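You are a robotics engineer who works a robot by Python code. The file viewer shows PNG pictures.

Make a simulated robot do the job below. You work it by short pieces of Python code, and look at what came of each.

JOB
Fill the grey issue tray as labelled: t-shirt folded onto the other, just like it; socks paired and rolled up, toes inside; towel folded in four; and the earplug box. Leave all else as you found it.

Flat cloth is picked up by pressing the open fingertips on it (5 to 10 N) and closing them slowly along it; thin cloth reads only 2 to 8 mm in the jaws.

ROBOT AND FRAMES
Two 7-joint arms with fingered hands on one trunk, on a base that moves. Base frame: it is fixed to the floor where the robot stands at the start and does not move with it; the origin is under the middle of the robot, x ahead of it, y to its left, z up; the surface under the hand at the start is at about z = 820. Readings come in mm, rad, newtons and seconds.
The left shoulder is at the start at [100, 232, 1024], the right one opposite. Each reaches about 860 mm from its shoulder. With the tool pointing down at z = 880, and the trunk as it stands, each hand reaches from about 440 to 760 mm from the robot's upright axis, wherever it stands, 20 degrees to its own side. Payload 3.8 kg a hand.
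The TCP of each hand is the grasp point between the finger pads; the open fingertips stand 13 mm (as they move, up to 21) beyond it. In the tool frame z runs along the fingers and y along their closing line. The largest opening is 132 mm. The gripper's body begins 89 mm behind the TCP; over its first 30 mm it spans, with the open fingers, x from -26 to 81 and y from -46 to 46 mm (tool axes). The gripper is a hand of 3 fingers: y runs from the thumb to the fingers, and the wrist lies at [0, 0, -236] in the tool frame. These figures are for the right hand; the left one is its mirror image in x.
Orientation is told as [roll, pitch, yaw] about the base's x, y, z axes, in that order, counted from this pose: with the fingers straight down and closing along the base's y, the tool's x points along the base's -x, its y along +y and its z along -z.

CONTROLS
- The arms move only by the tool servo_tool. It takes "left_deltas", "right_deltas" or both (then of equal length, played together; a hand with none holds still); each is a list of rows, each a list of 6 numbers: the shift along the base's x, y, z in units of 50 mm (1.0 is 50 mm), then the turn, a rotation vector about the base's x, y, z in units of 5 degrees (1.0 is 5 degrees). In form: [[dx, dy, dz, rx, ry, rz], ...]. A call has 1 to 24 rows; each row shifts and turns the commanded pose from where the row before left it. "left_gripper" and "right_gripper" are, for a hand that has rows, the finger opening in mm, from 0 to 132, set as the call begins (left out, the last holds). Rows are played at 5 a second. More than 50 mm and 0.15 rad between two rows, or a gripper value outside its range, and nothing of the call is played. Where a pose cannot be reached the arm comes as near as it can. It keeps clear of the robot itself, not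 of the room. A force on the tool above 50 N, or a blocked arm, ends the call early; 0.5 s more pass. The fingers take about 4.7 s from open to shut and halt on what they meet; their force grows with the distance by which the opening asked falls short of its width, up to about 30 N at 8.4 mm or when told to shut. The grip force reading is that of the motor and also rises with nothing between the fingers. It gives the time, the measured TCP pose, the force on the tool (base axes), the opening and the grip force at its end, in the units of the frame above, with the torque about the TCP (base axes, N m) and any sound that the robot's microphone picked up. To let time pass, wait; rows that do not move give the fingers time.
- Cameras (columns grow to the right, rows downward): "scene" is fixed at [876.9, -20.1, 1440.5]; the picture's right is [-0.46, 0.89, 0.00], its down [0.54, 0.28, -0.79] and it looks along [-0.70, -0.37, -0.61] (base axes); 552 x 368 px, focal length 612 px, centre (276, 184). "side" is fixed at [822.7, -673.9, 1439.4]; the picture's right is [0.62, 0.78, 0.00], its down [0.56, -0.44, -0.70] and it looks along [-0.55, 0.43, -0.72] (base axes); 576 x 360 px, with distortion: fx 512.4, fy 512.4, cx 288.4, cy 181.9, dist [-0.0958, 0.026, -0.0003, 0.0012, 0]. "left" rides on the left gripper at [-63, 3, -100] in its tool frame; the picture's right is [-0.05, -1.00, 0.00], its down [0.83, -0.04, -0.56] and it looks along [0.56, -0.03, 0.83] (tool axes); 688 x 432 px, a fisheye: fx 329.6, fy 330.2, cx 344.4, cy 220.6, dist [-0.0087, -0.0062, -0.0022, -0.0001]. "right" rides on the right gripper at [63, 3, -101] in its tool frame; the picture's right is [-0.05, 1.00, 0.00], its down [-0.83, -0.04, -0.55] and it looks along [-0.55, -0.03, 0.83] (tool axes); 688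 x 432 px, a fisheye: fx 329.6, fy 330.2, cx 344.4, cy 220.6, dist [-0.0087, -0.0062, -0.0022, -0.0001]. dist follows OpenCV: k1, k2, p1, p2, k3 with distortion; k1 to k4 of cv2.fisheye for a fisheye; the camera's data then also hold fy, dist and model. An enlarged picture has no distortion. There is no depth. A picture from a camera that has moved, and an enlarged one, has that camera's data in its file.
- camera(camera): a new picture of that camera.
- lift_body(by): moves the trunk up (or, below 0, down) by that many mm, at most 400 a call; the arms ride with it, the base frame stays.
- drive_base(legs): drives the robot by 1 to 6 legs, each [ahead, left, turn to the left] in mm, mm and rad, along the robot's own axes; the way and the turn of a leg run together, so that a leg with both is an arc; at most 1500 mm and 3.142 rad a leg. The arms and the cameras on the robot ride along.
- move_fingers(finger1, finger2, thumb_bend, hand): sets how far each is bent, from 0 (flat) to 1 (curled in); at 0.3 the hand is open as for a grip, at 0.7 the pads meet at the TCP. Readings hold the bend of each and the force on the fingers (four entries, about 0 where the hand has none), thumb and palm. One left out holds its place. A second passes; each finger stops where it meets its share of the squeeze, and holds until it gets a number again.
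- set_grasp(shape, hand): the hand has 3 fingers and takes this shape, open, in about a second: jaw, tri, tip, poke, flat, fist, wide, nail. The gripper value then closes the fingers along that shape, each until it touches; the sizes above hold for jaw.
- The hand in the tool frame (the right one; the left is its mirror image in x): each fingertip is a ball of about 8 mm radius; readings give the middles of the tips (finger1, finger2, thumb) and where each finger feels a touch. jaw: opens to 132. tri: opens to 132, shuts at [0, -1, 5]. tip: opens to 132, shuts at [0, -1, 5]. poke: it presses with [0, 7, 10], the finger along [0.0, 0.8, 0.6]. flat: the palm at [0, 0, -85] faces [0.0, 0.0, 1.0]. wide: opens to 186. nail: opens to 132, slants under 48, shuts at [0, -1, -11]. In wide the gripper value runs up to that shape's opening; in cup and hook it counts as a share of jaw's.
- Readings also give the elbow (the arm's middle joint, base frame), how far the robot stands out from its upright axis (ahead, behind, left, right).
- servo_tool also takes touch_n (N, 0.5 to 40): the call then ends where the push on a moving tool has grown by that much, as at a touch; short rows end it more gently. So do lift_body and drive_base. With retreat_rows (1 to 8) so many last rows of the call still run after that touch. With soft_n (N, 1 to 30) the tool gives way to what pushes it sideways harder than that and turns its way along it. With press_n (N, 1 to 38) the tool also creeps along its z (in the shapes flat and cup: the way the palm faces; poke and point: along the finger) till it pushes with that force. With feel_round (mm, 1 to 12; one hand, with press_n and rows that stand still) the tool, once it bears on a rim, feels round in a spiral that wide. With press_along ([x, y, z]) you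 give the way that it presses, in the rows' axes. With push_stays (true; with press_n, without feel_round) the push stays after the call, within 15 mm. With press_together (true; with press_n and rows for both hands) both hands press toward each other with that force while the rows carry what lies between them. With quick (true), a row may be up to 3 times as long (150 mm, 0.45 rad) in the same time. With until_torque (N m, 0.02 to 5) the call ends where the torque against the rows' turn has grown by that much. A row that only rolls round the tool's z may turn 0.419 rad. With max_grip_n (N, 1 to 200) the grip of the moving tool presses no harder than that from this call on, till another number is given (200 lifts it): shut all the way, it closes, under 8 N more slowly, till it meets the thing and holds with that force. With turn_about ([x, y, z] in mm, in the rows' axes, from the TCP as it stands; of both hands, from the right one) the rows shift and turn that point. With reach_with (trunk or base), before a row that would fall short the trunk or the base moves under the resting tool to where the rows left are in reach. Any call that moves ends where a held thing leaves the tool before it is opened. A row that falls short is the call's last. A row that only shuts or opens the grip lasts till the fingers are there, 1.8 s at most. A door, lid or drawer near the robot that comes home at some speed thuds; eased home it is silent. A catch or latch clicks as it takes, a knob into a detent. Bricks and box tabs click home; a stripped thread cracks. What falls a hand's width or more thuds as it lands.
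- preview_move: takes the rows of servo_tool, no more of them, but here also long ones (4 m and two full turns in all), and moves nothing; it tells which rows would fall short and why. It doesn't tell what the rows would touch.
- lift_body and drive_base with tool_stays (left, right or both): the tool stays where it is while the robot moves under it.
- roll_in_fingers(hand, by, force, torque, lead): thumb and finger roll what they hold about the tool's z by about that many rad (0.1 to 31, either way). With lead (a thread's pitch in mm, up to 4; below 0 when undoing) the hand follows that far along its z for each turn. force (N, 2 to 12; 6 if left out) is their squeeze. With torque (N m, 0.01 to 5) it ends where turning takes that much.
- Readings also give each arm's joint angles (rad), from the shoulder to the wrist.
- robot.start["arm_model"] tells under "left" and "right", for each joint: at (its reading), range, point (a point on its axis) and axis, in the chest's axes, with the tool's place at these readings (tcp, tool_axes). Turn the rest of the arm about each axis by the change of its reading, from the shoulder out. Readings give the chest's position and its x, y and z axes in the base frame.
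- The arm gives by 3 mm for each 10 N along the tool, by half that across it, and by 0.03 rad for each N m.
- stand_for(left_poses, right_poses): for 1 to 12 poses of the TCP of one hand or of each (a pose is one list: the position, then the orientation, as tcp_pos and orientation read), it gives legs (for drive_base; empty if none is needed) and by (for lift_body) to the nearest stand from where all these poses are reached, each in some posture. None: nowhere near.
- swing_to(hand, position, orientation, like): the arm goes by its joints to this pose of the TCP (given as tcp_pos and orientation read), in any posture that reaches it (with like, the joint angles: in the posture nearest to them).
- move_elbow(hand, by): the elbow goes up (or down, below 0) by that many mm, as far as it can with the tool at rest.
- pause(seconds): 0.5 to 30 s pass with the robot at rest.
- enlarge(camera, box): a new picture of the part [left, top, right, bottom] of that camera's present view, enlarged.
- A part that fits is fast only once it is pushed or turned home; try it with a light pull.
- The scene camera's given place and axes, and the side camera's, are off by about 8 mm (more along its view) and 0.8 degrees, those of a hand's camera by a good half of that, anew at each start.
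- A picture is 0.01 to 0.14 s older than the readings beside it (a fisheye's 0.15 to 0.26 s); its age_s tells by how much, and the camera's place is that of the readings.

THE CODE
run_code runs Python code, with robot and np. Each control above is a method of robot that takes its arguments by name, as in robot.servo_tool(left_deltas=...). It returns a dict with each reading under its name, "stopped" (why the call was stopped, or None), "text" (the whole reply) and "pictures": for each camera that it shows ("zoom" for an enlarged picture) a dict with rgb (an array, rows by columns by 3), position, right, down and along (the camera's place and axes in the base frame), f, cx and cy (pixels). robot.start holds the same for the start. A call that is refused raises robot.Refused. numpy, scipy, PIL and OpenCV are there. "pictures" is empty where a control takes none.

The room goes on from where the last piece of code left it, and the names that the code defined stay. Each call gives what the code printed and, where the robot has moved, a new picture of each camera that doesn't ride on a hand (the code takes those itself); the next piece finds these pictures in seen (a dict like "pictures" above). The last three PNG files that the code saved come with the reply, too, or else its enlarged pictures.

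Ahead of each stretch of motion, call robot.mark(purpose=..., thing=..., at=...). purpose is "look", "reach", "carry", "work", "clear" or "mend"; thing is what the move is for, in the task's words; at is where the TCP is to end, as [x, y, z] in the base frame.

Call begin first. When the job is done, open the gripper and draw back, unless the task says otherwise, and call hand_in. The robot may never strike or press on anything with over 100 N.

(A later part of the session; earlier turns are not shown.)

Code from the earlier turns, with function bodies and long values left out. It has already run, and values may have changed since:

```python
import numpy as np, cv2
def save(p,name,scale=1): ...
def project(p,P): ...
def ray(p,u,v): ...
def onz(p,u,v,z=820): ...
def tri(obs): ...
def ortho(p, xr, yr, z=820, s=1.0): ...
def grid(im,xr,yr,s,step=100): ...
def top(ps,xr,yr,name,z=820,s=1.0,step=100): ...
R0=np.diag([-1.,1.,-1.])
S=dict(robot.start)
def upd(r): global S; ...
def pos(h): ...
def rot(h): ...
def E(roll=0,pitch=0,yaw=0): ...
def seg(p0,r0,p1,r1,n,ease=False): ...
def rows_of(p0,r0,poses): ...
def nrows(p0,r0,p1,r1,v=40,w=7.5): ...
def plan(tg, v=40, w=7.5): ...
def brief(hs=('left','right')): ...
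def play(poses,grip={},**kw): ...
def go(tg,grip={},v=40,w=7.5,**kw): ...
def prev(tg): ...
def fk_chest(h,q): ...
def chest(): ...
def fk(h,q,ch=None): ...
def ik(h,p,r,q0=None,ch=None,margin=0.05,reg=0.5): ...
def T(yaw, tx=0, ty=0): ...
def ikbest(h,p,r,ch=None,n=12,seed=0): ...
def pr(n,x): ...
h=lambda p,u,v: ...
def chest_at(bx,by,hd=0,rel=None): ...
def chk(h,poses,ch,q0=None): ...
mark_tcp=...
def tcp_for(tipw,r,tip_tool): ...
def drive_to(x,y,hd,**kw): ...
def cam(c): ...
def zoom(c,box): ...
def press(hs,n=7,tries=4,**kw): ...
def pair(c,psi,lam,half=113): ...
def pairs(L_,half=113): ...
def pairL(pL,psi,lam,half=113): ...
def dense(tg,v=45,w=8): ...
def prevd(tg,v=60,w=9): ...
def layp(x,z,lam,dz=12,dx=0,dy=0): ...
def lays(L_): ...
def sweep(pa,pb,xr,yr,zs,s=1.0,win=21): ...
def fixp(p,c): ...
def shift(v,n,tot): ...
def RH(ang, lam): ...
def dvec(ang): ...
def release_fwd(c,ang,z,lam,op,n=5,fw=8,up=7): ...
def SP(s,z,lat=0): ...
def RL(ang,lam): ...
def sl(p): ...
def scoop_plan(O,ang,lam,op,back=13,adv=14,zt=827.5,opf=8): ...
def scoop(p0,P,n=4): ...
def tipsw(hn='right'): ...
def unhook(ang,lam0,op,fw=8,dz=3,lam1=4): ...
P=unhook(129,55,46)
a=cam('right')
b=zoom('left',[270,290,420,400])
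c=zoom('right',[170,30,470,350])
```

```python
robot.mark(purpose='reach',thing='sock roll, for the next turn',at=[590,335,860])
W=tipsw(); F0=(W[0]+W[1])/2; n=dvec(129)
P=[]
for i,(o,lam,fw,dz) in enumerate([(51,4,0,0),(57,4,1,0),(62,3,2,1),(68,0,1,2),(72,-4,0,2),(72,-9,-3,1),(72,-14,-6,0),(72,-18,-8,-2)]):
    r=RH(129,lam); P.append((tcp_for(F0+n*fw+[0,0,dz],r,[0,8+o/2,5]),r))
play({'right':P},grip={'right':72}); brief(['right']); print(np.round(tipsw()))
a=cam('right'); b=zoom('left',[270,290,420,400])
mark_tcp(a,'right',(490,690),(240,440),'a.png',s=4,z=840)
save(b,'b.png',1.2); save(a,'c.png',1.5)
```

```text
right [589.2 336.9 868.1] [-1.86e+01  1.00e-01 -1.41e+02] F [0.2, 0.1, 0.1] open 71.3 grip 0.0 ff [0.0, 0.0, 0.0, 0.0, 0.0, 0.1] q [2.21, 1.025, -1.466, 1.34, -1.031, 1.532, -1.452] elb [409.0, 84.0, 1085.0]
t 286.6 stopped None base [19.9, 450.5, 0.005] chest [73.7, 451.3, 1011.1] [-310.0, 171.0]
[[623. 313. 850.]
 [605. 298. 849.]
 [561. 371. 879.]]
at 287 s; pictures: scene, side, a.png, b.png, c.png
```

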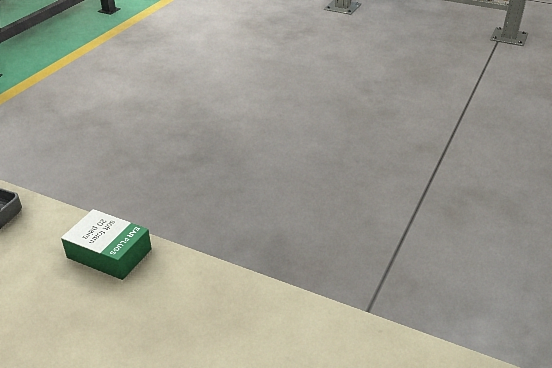

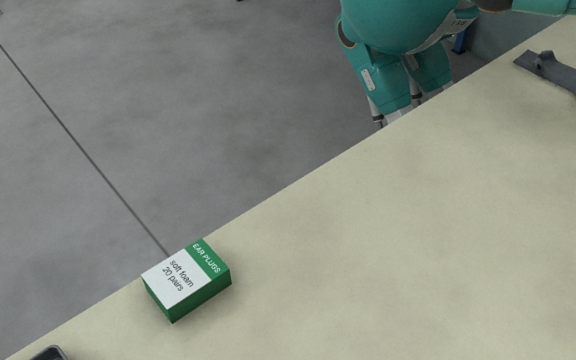

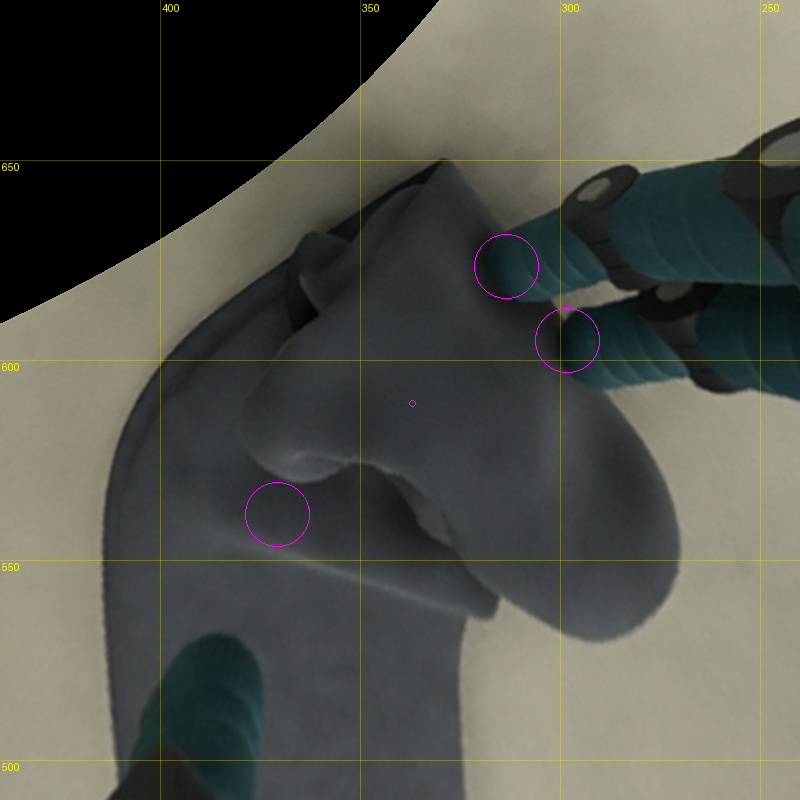

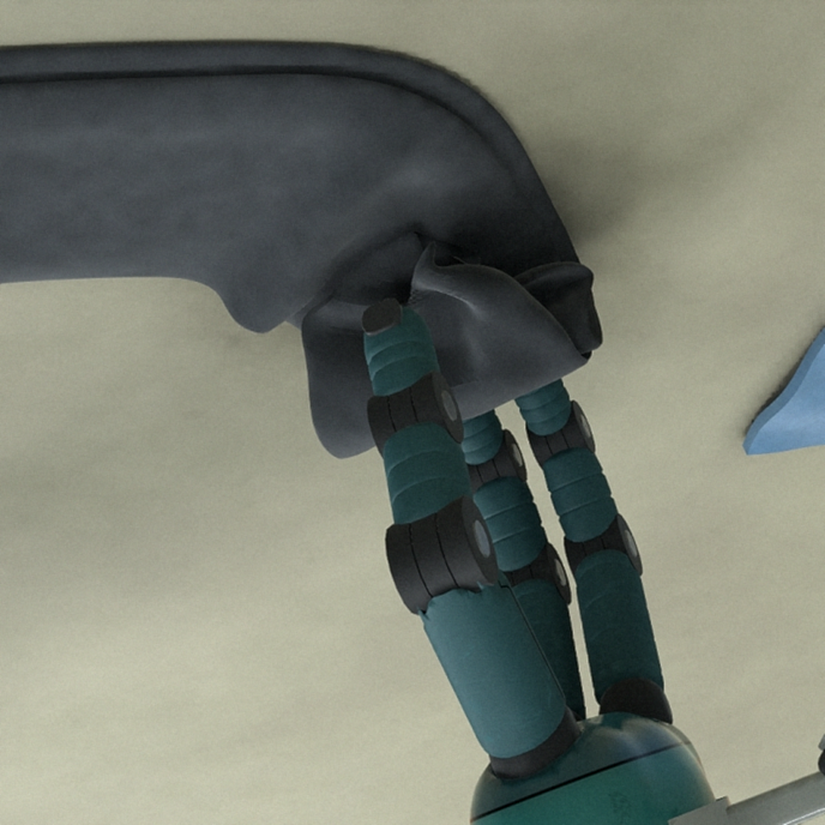

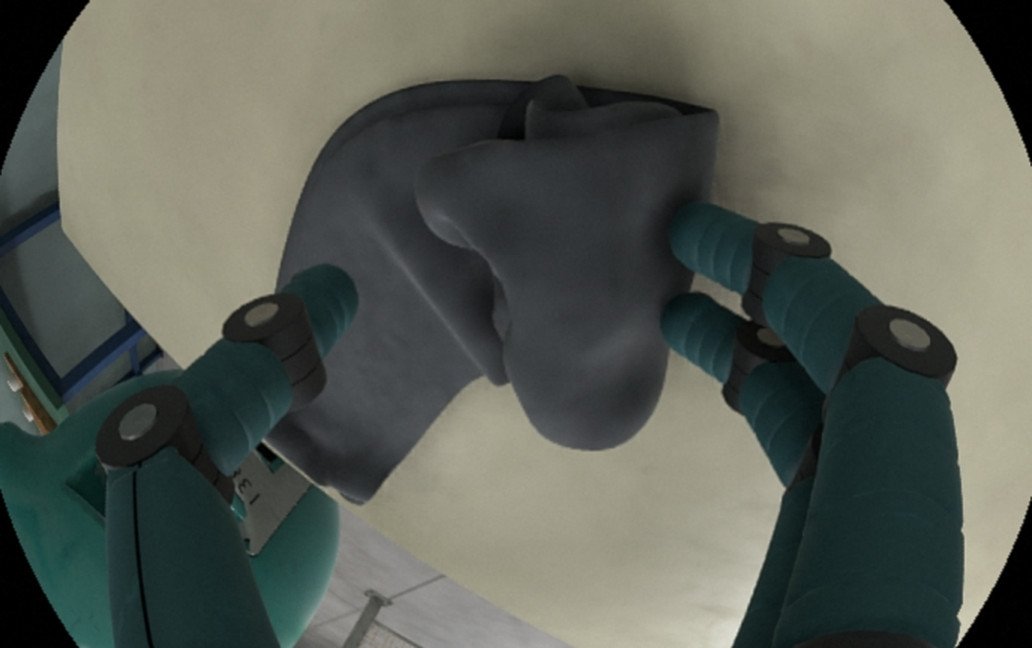

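```python
def pose_ft(F,TH):
    # pose from finger-pair middle F and thumb tip TH
    v=np.array(TH,float)-np.array(F,float); ang=np.degrees(np.arctan2(v[1],v[0])); lam=-np.degrees(np.arctan2(v[2],np.hypot(v[0],v[1]))); o=np.linalg.norm(v)-17
    r=RH(ang,lam); return (tcp_for(F,r,[0,8+o/2,5]),r),o,lam
def walk(F1,TH1,N=None,extra=0,**kw):
    W=tipsw(); F0=(W[0]+W[1])/2; T0=W[2]; o0=S['right_opening']
    _,o1,l1=pose_ft(F1,TH1); _,_,l0=pose_ft(F0,T0)
    N=N or max(int(np.ceil(abs(o1-o0)/5.5)),int(np.ceil(abs(l1-l0)/6)),2)
    P=[pose_ft(F0+(np.array(F1)-F0)*i/N,T0+(np.array(TH1)-T0)*i/N)[0] for i in range(1,N+1)]
    return play({'right':P+[P[-1]]*extra},grip={'right':max(o1,0)},**kw)
W=tipsw(); F0=(W[0]+W[1])/2; n=dvec(127)
TH=F0+n*41; TH[2]=848
F1=F0+n*1; F1[2]=850
walk(F1,TH); brief(['right']); print(np.round(tipsw()))
a=cam('right'); save(a,'a.png',1.5)
F2=F0-n*9; F2[2]=831; TH2=TH.copy(); TH2[2]=846
print(pose_ft(F2,TH2)[1:])
```

```text
right [600.7 323.  854.3] [   3.1    0.  -142.7] F [0.5, 0.0, 0.6] open 13.0 grip 1.9 ff [0.0, 0.0, 0.0, 0.0, 0.0, 0.0] q [2.335, 0.993, -1.62, 1.522, -1.311, 1.48, -1.222] elb [407.9, 100.1, 1113.9]
t 289.2 stopped None base [19.9, 450.6, 0.005] chest [73.6, 451.4, 1011.4] [-310.0, 171.0]
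[[619. 320. 850.]
 [600. 304. 851.]
 [594. 332. 851.]]
(np.float64(35.20153254455271), np.float64(-16.699244233993632))
at 289 s; pictures: scene, side, a.png
```

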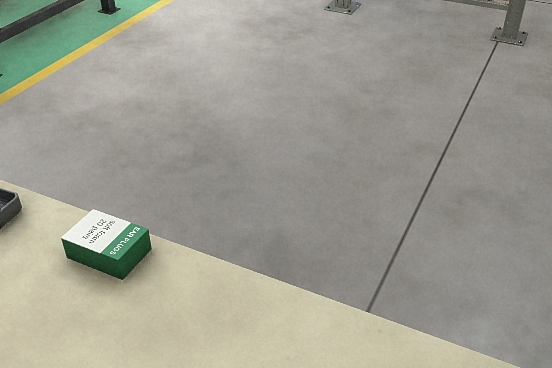

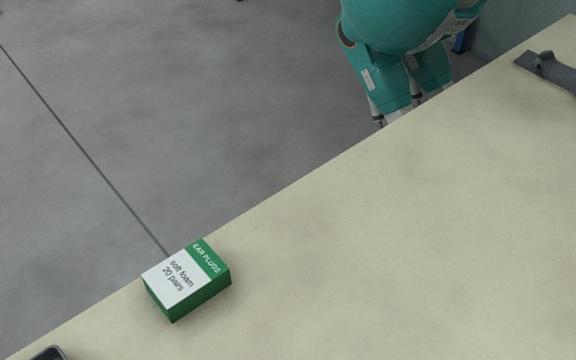

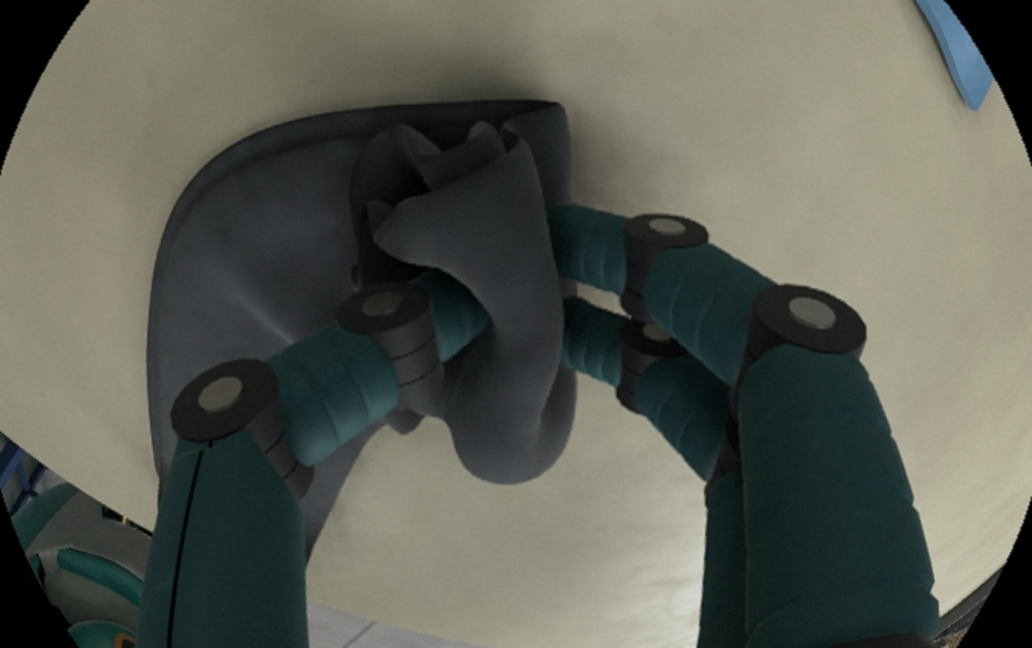

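```python
r=robot.camera(camera='right'); print(r['text'][:1500])
b=zoom('left',[300,305,400,385]); save(b,'b.png',1.2)
c=zoom('right',[200,40,440,340]); save(c,'c.png',1.3)
print(S['text'] if 'text' in S else '')
```

```text
taken
time: 289.2
left_tcp_pos: [470.1, 661.0, 1016.6]
left_orientation: [-0.176, 0.026, 1.745]
left_wrist_force: [0.3, 0.7, 0.3]
left_wrist_torque: [-0.12, 0.06, -0.03]
left_opening: 35.2
left_gripper_force: 0.0
left_shape: jaw
left_bend: [0.6, 0.6, 0.59]
left_finger forces: [0.0, 0.0, 0.1, 0.0, 0.0, 0.0]
left_fingertips: [[-12.2, 24.5, 5.1], [12.2, 24.8, 5.1], [0.1, -25.4, 4.7]]
left_joint angles: [2.475, 1.44, -1.241, 2.004, -1.171, 1.784, 1.342]
left_elbow: [304.9, 915.0, 1152.9]
right_tcp_pos: [600.7, 323.0, 854.3]
right_orientation: [0.054, 0.0, -2.491]
right_wrist_force: [0.5, 0.0, 0.6]
right_wrist_torque: [-0.02, 0.08, -0.02]
right_opening: 13.0
right_gripper_force: 1.9
right_shape: jaw
right_bend: [0.67, 0.67, 0.67]
right_finger forces: [0.0, 0.0, 0.0, 0.0, 0.0, 0.0]
right_fingertips: [[12.2, 13.4, 5.1], [-12.2, 14.7, 3.8], [0.1, -11.5, 2.6]]
right_joint angles: [2.335, 0.993, -1.62, 1.522, -1.311, 1.48, -1.222]
right_elbow: [407.9, 100.1, 1113.9]
right joints allow a turn about the tool's z of: [4.538, -1.745]
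trunk travel left (down, up): [-310.0, 171.0]
robot x, y, heading: [19.9, 450.6, 0.005]
stands out: [650.0, 290.0, 530.0, 430.0]
chest position: [73.6, 451.4, 1011.4]
chest axes: [[0.8491, 0.0048, -0.5281], [-0.0057, 1.0, -0.0001], [0.5281, 0.0031, 0.8492]]
at 289 s; pictures: b.png, c.png
```

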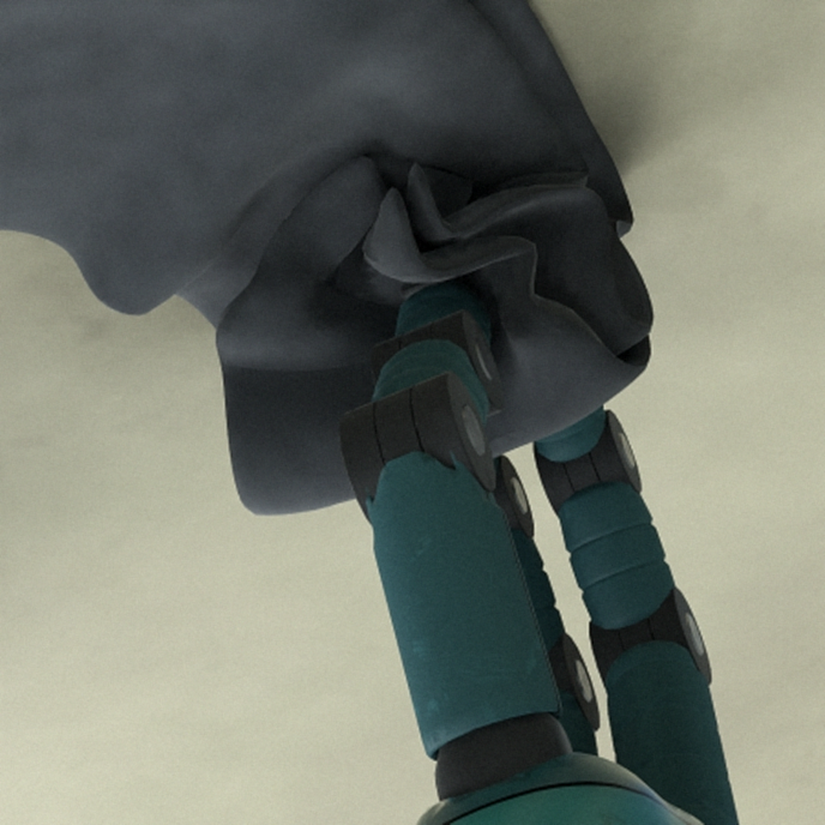

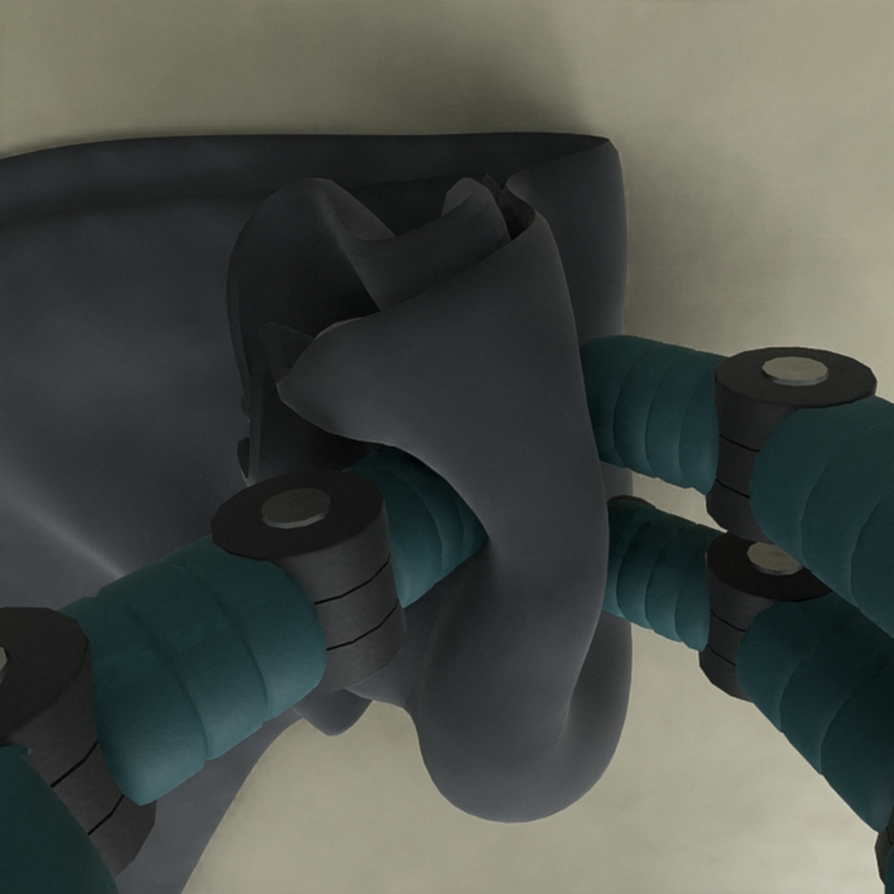

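```python
robot.mark(purpose='mend',thing='thumb to the front of the sock roll',at=[590,335,865])
W=tipsw(); F0=(W[0]+W[1])/2; n=dvec(127)
F1=F0+n*2; F1[2]=851
TH=F0+n*60; TH[2]=868
print(pose_ft(F1,TH)[1:])
walk(F1,TH,extra=1); brief(['right']); print(np.round(tipsw()))
a=cam('right'); b=zoom('left',[300,305,400,385]); save(b,'b.png',1.2); save(a,'c.png',1.5)
mark_tcp(a,'right',(490,690),(240,440),'a.png',s=4,z=848)
```

```text
(np.float64(43.44005294504633), np.float64(-16.336042889718456))
Traceback (most recent call last):
  File "code85", line 6, in <module>
    walk(F1,TH,extra=1); brief(['right']); print(np.round(tipsw()))
    ~~~~^^^^^^^^^^^^^^^
  File "code83", line 10, in walk
    return play({'right':P+[P[-1]]*extra},grip={'right':max(o1,0)},**kw)
  File "code3", line 45, in play
    r=upd(robot.servo_tool(**a,**kw))
          ~~~~~~~~~~~~~~~~^^^^^^^^^^
Refused: row 1 steps farther than a row can; nothing moved
at 289 s; pictures: scene, side
```

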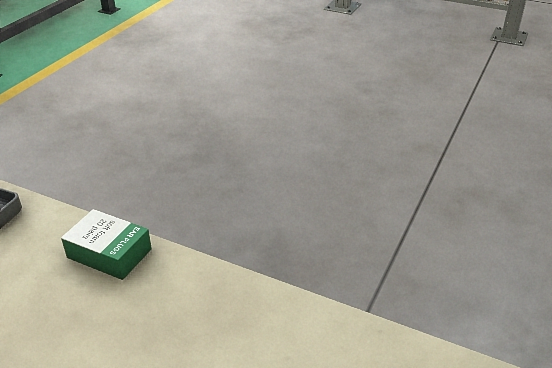

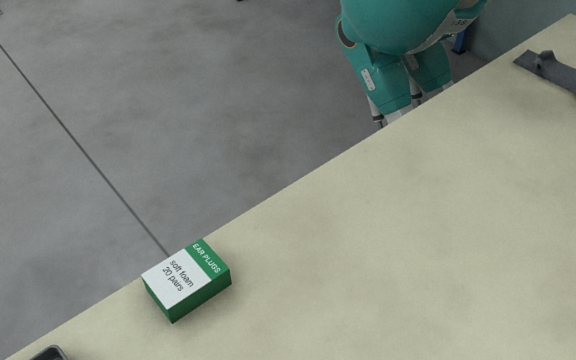

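```python
def walk(F1,TH1,N=None,extra=0,**kw):
    o0=S['right_opening']; (p1,r1),o1,l1=pose_ft(F1,TH1)
    ang=np.degrees((r1*rot('right').inv()).magnitude())
    N=N or max(int(np.ceil(abs(o1-o0)/5.5)),int(np.ceil(ang/6.5)),2)
    P=seg(pos('right'),rot('right'),p1,r1,N)
    return play({'right':P+[P[-1]]*extra},grip={'right':float(max(o1,0))},**kw)
walk(F1,TH,extra=1); brief(['right']); print(np.round(tipsw()))
a=cam('right'); b=zoom('left',[300,305,400,385]); save(b,'b.png',1.2); save(a,'c.png',1.5)
mark_tcp(a,'right',(490,690),(240,440),'a.png',s=4,z=848)
```

```text
right [592.4 334.  864.5] [ -16.3   -0.3 -143. ] F [0.4, 0.1, 0.0] open 43.5 grip 0.1 ff [0.0, 0.0, 0.0, 0.1, 0.0, 0.0] q [2.231, 1.025, -1.501, 1.356, -1.052, 1.511, -1.41] elb [408.1, 84.9, 1089.9]
t 290.8 stopped None base [19.9, 450.5, 0.005] chest [73.7, 451.2, 1011.4] [-310.0, 171.0]
[[618. 321. 852.]
 [600. 304. 852.]
 [574. 358. 870.]]
at 291 s; pictures: scene, side, b.png, c.png, a.png
```

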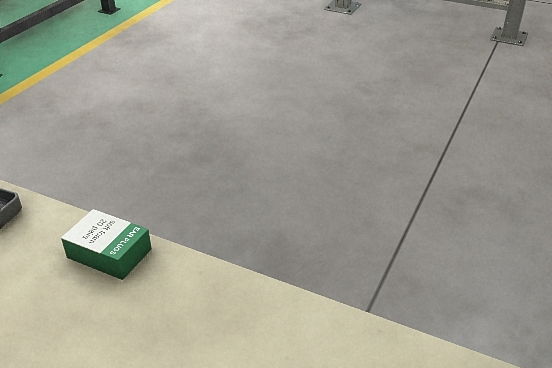

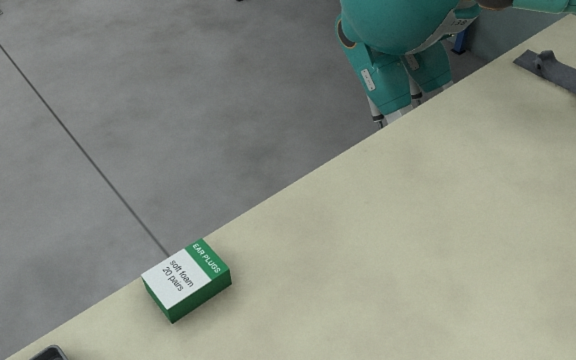

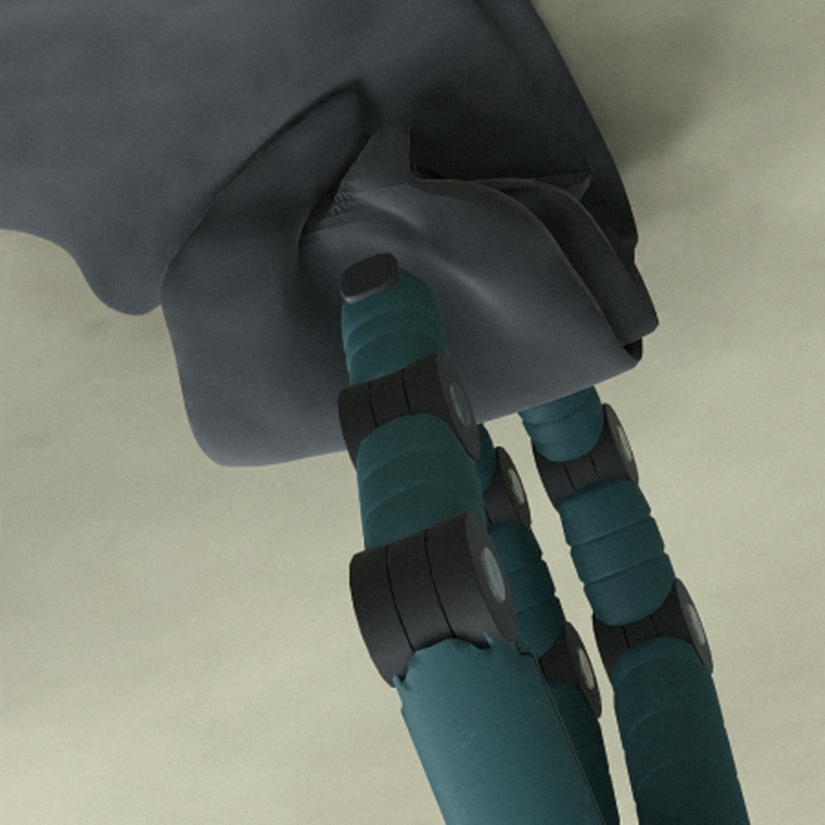

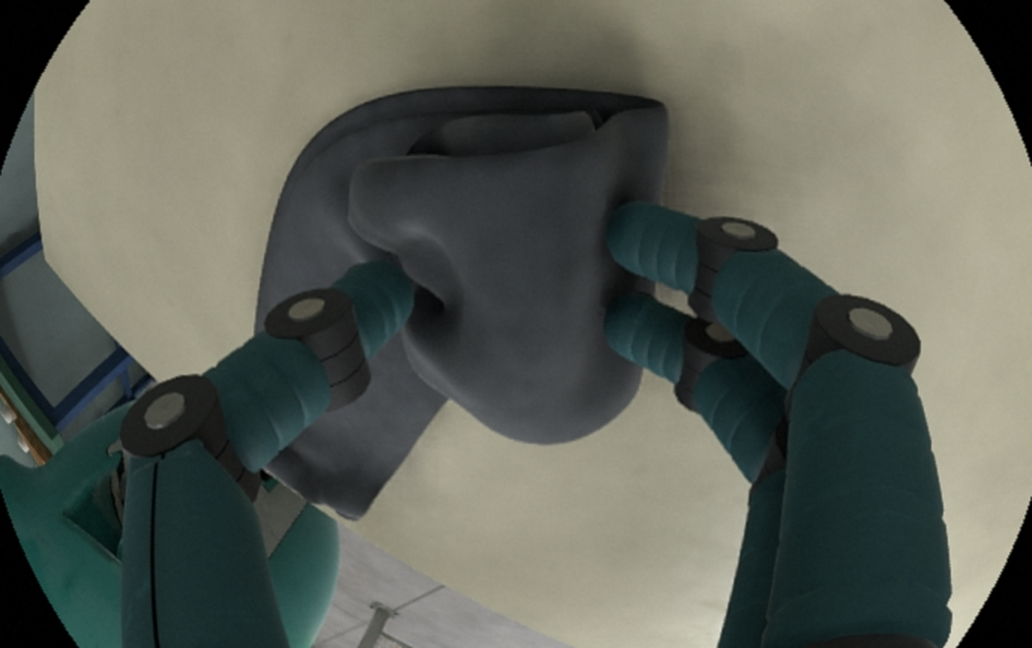

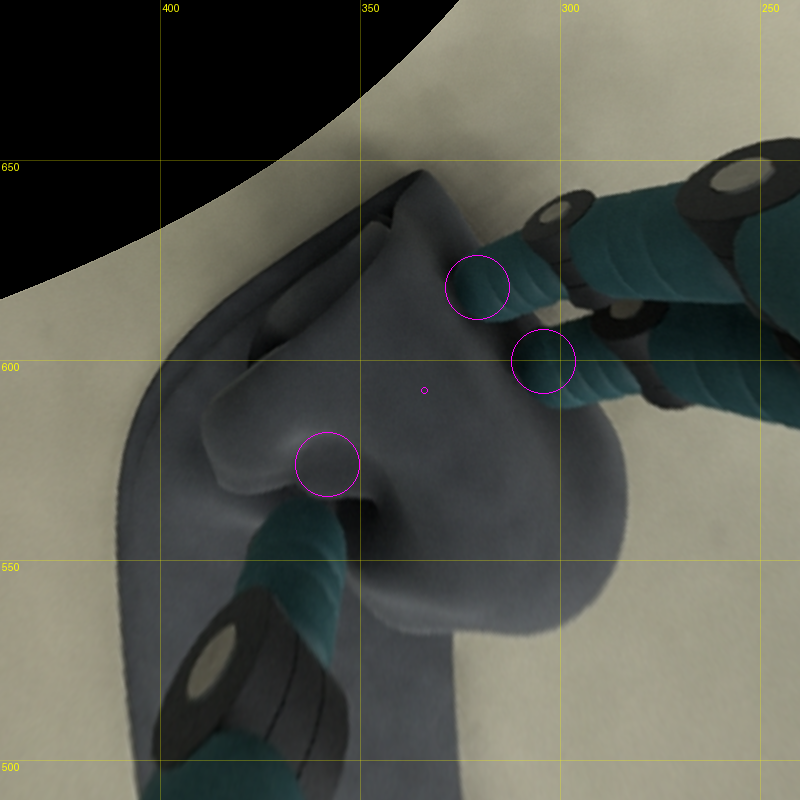

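```python
robot.mark(purpose='reach',thing='sock roll, for the next turn',at=[594,332,848])
W=tipsw(); F0=(W[0]+W[1])/2; n=dvec(127)
F1=F0-n*11; F1[2]=830
TH=F0+n*56; TH[2]=851
print(pose_ft(F1,TH)[1:])
# thumb first, then the fingers
Fm=F0-n*6; Fm[2]=846; THm=TH.copy(); THm[2]=856
(pm,rm),om,_=pose_ft(Fm,THm); (p1,r1),o1,_=pose_ft(F1,TH)
P=seg(pos('right'),rot('right'),pm,rm,3)+seg(pm,rm,p1,r1,4)
play({'right':P},grip={'right':float(o1)}); brief(['right']); print(np.round(tipsw()))
a=cam('right'); b=zoom('left',[300,305,400,385]); save(b,'b.png',1.2); save(a,'c.png',1.5)
```

```text
(np.float64(53.213958726167775), np.float64(-17.402704131356295))
right [596.7 329.3 845.6] [ -17.3    0.2 -143. ] F [0.6, -0.1, 2.4] open 52.8 grip 0.0 ff [0.0, 0.0, 0.1, 0.0, 0.0, 0.1] q [2.185, 1.03, -1.494, 1.347, -1.061, 1.482, -1.443] elb [409.0, 80.8, 1078.0]
t 292.7 stopped None base [19.9, 450.5, 0.005] chest [73.5, 451.4, 1011.4] [-310.0, 171.0]
[[625. 312. 830.]
 [606. 298. 830.]
 [576. 358. 852.]]
at 293 s; pictures: scene, side, b.png, c.png
```

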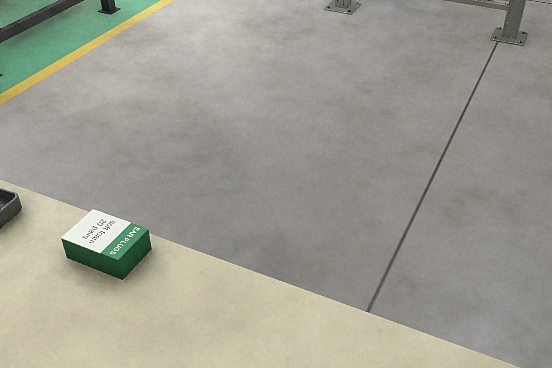

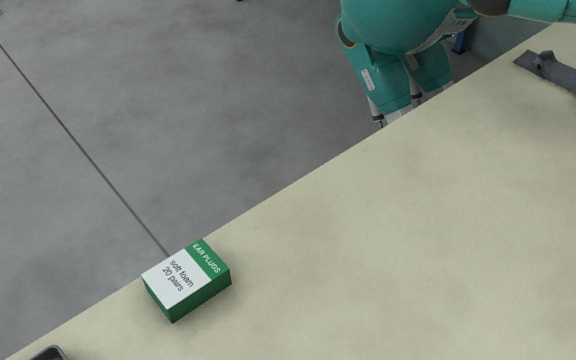

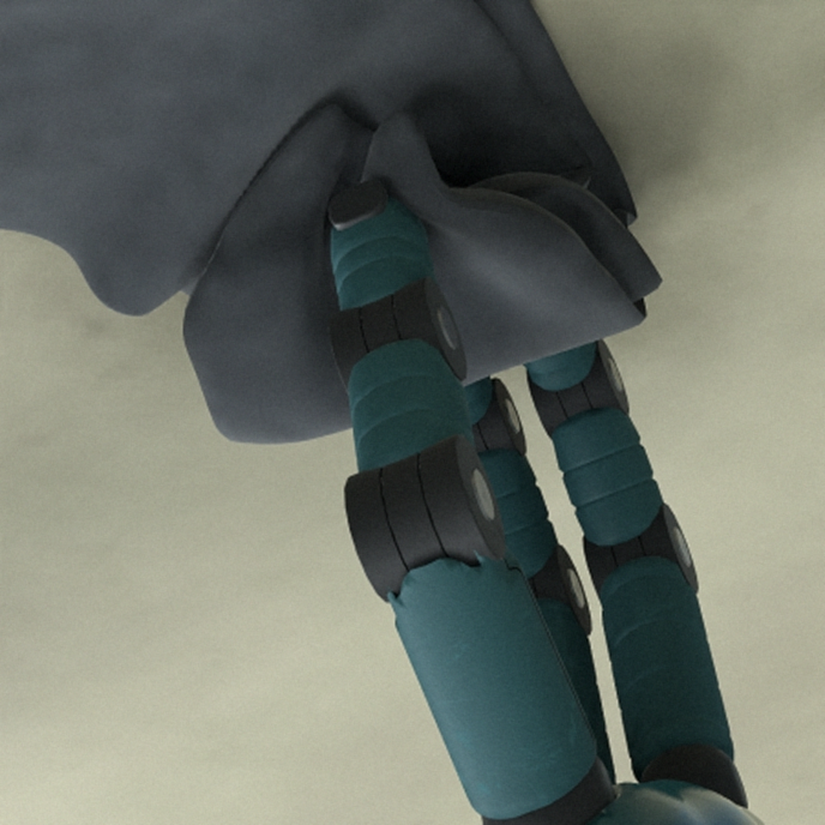

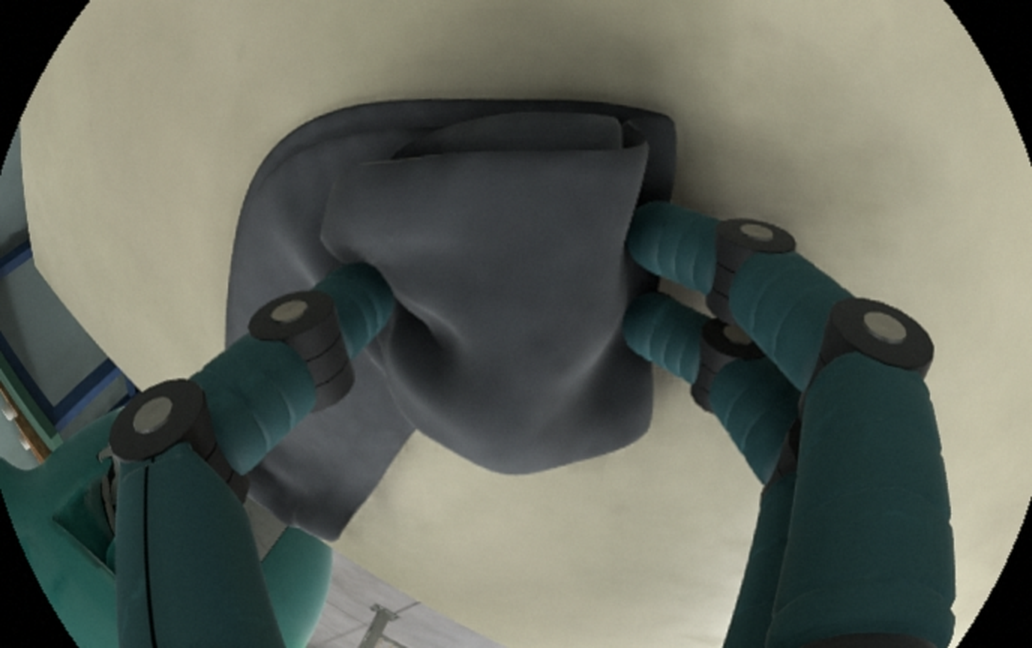

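```python
W=tipsw(); F0=(W[0]+W[1])/2; T0=W[2]; n=dvec(127)
TH=T0+n*0; TH[2]=845
F1=F0+n*24; F1[2]=830
print(pose_ft(F1,TH)[1:])
walk(F1,TH,extra=1); brief(['right']); print(np.round(tipsw()))
a=cam('right'); b=zoom('left',[300,305,400,385]); save(b,'b.png',1.2); save(a,'c.png',1.5)
```

```text
(np.float64(27.388639091722304), np.float64(-19.75046185218562))
right [590.  339.5 841.1] [ -19.7   -0.3 -143.3] F [0.4, -0.3, 1.4] open 14.2 grip 1.9 ff [0.1, 0.0, 0.0, 0.0, 0.0, 0.1] q [2.166, 1.018, -1.482, 1.347, -1.033, 1.475, -1.431] elb [411.0, 82.9, 1072.3]
t 294.4 stopped None base [19.9, 450.5, 0.005] chest [73.6, 451.3, 1011.4] [-310.0, 171.0]
[[606. 338. 833.]
 [586. 323. 833.]
 [581. 350. 843.]]
at 294 s; pictures: scene, side, b.png, c.png
```

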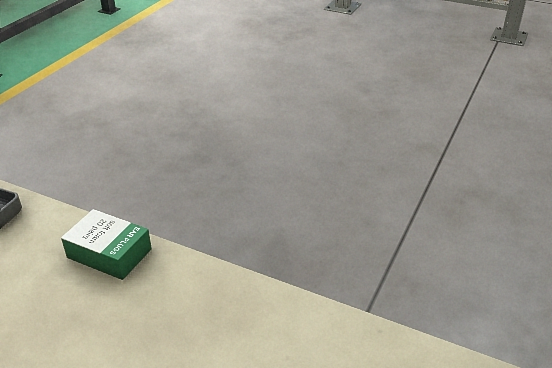

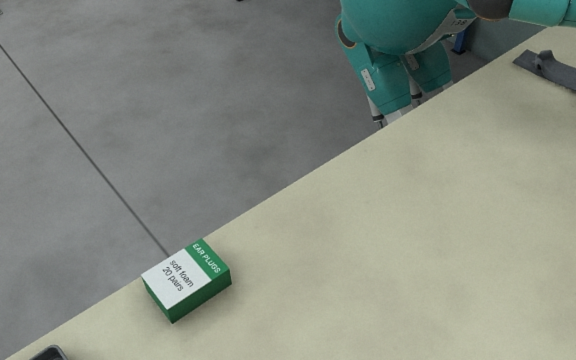

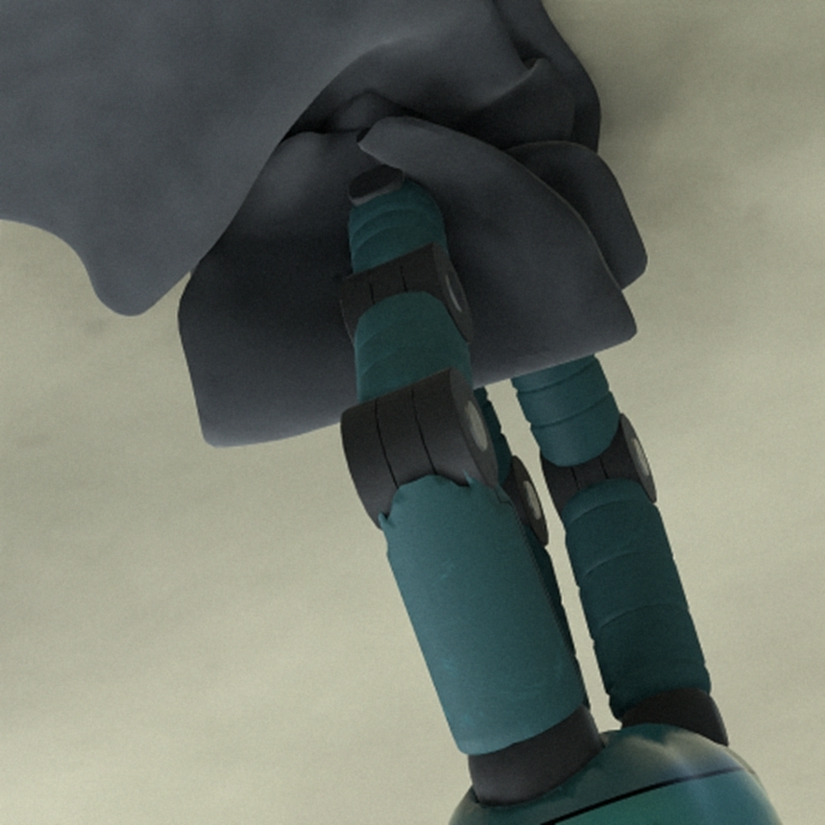

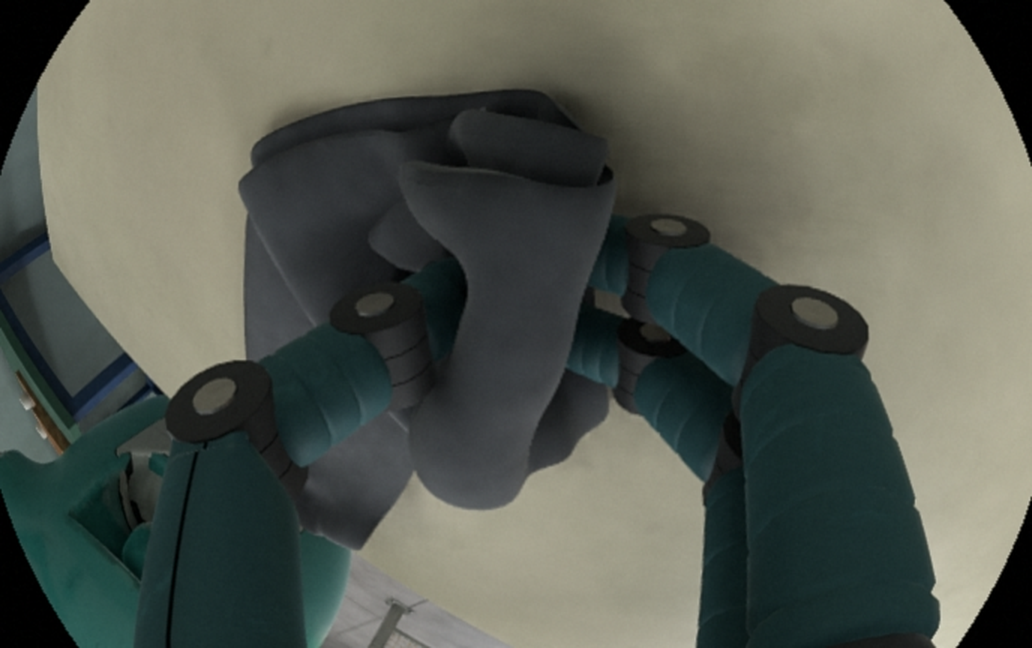

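```python
tg={'right':[(np.array([594,335,872.]),RH(131,0)),(np.array([586,342,882.]),RH(143,30)),(np.array([575,350,876.]),RH(152,48))]}
tg2={'right':tg['right']+[(np.array([562,357,860.]),RH(158,55))]}
if prevd(tg2):
    robot.mark(purpose='work',thing='roll up the socks',at=[562,357,860])
    go(tg,v=8,w=6); brief(['right'])
a=cam('right'); b=zoom('left',[270,290,410,400]); save(b,'b.png',1.2); save(a,'c.png',1.5)
```

```text
every row is in reach
right [574.4 351.2 876.1] [ 4.80e+01  1.00e-01 -1.18e+02] F [0.8, -0.1, -0.3] open 9.6 grip 0.7 ff [0.0, 0.1, 0.1, 0.0, 0.1, 0.0] q [2.536, 0.822, -1.829, 2.073, -1.962, 1.625, -0.864] elb [409.0, 161.0, 1158.1]
t 297.6 stopped None base [19.9, 450.5, 0.005] chest [73.3, 451.5, 1010.6] [-310.0, 171.0]
at 298 s; pictures: scene, side, b.png, c.png
```

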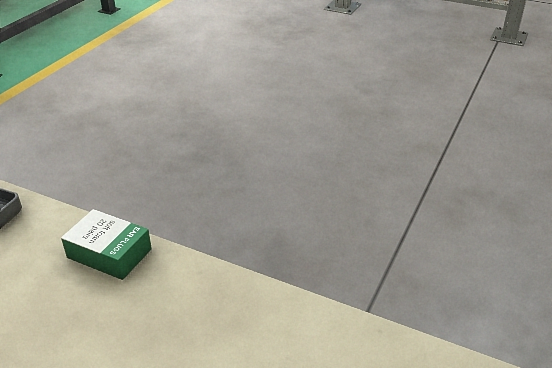

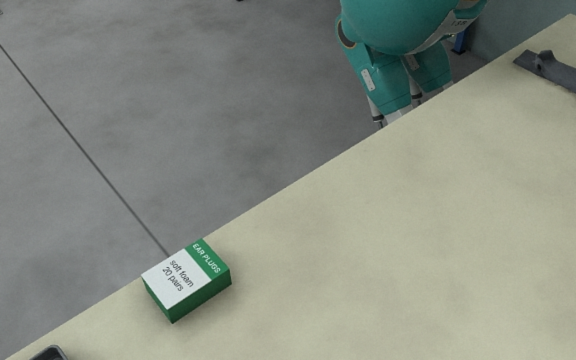

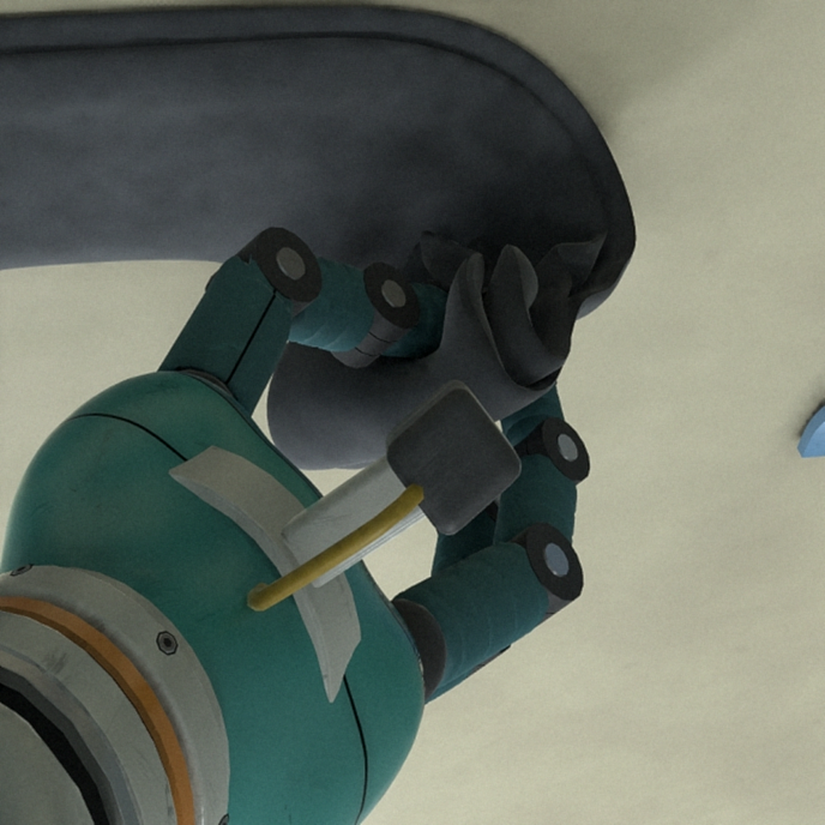

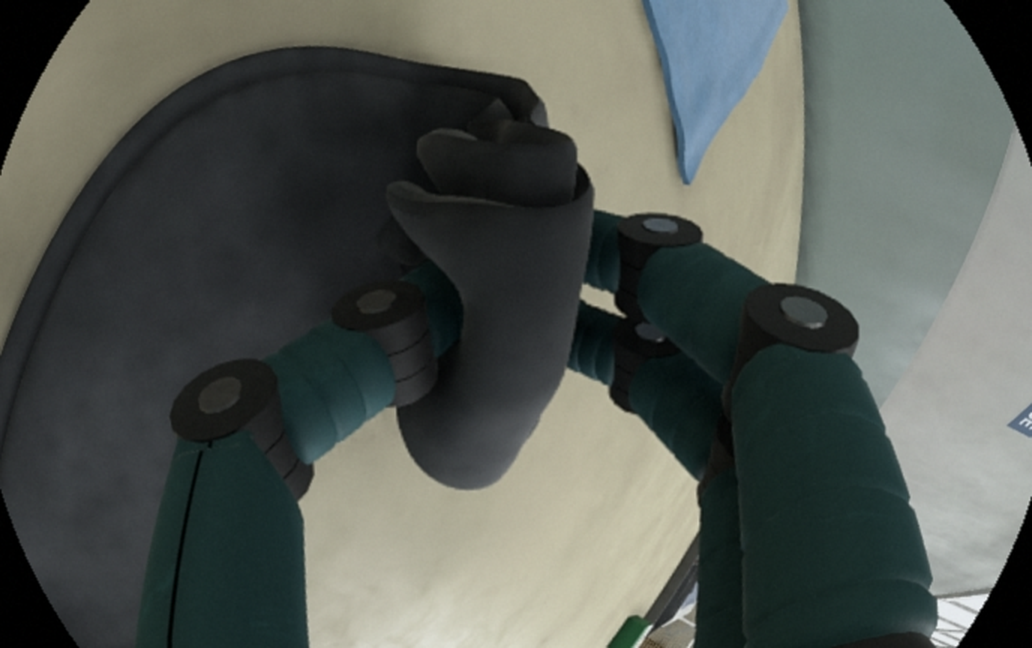

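```python
tg={'right':[(np.array([556,364,863.]),RH(164,56))]}
if prevd(tg):
    go(tg,v=7,w=5); brief(['right']); print(np.round(tipsw()))
a=cam('right'); b=zoom('left',[260,280,400,390]); save(b,'b.png',1.2); save(a,'c.png',1.5)
mark_tcp(a,'right',(440,660),(260,480),'a.png',s=4,z=826)
```

```text
every row is in reach
right [556.2 363.5 862.6] [ 5.620e+01 -1.000e-01 -1.059e+02] F [0.8, -0.1, -0.1] open 9.6 grip 0.9 ff [0.0, 0.1, 0.0, 0.1, 0.0, 0.0] q [2.522, 0.798, -1.908, 2.265, -2.215, 1.649, -0.787] elb [413.0, 168.1, 1151.8]
t 299.1 stopped None base [19.9, 450.6, 0.005] chest [73.3, 451.5, 1010.6] [-310.0, 171.0]
[[571. 372. 871.]
 [564. 349. 870.]
 [551. 365. 849.]]
at 299 s; pictures: scene, side, b.png, c.png, a.png
```

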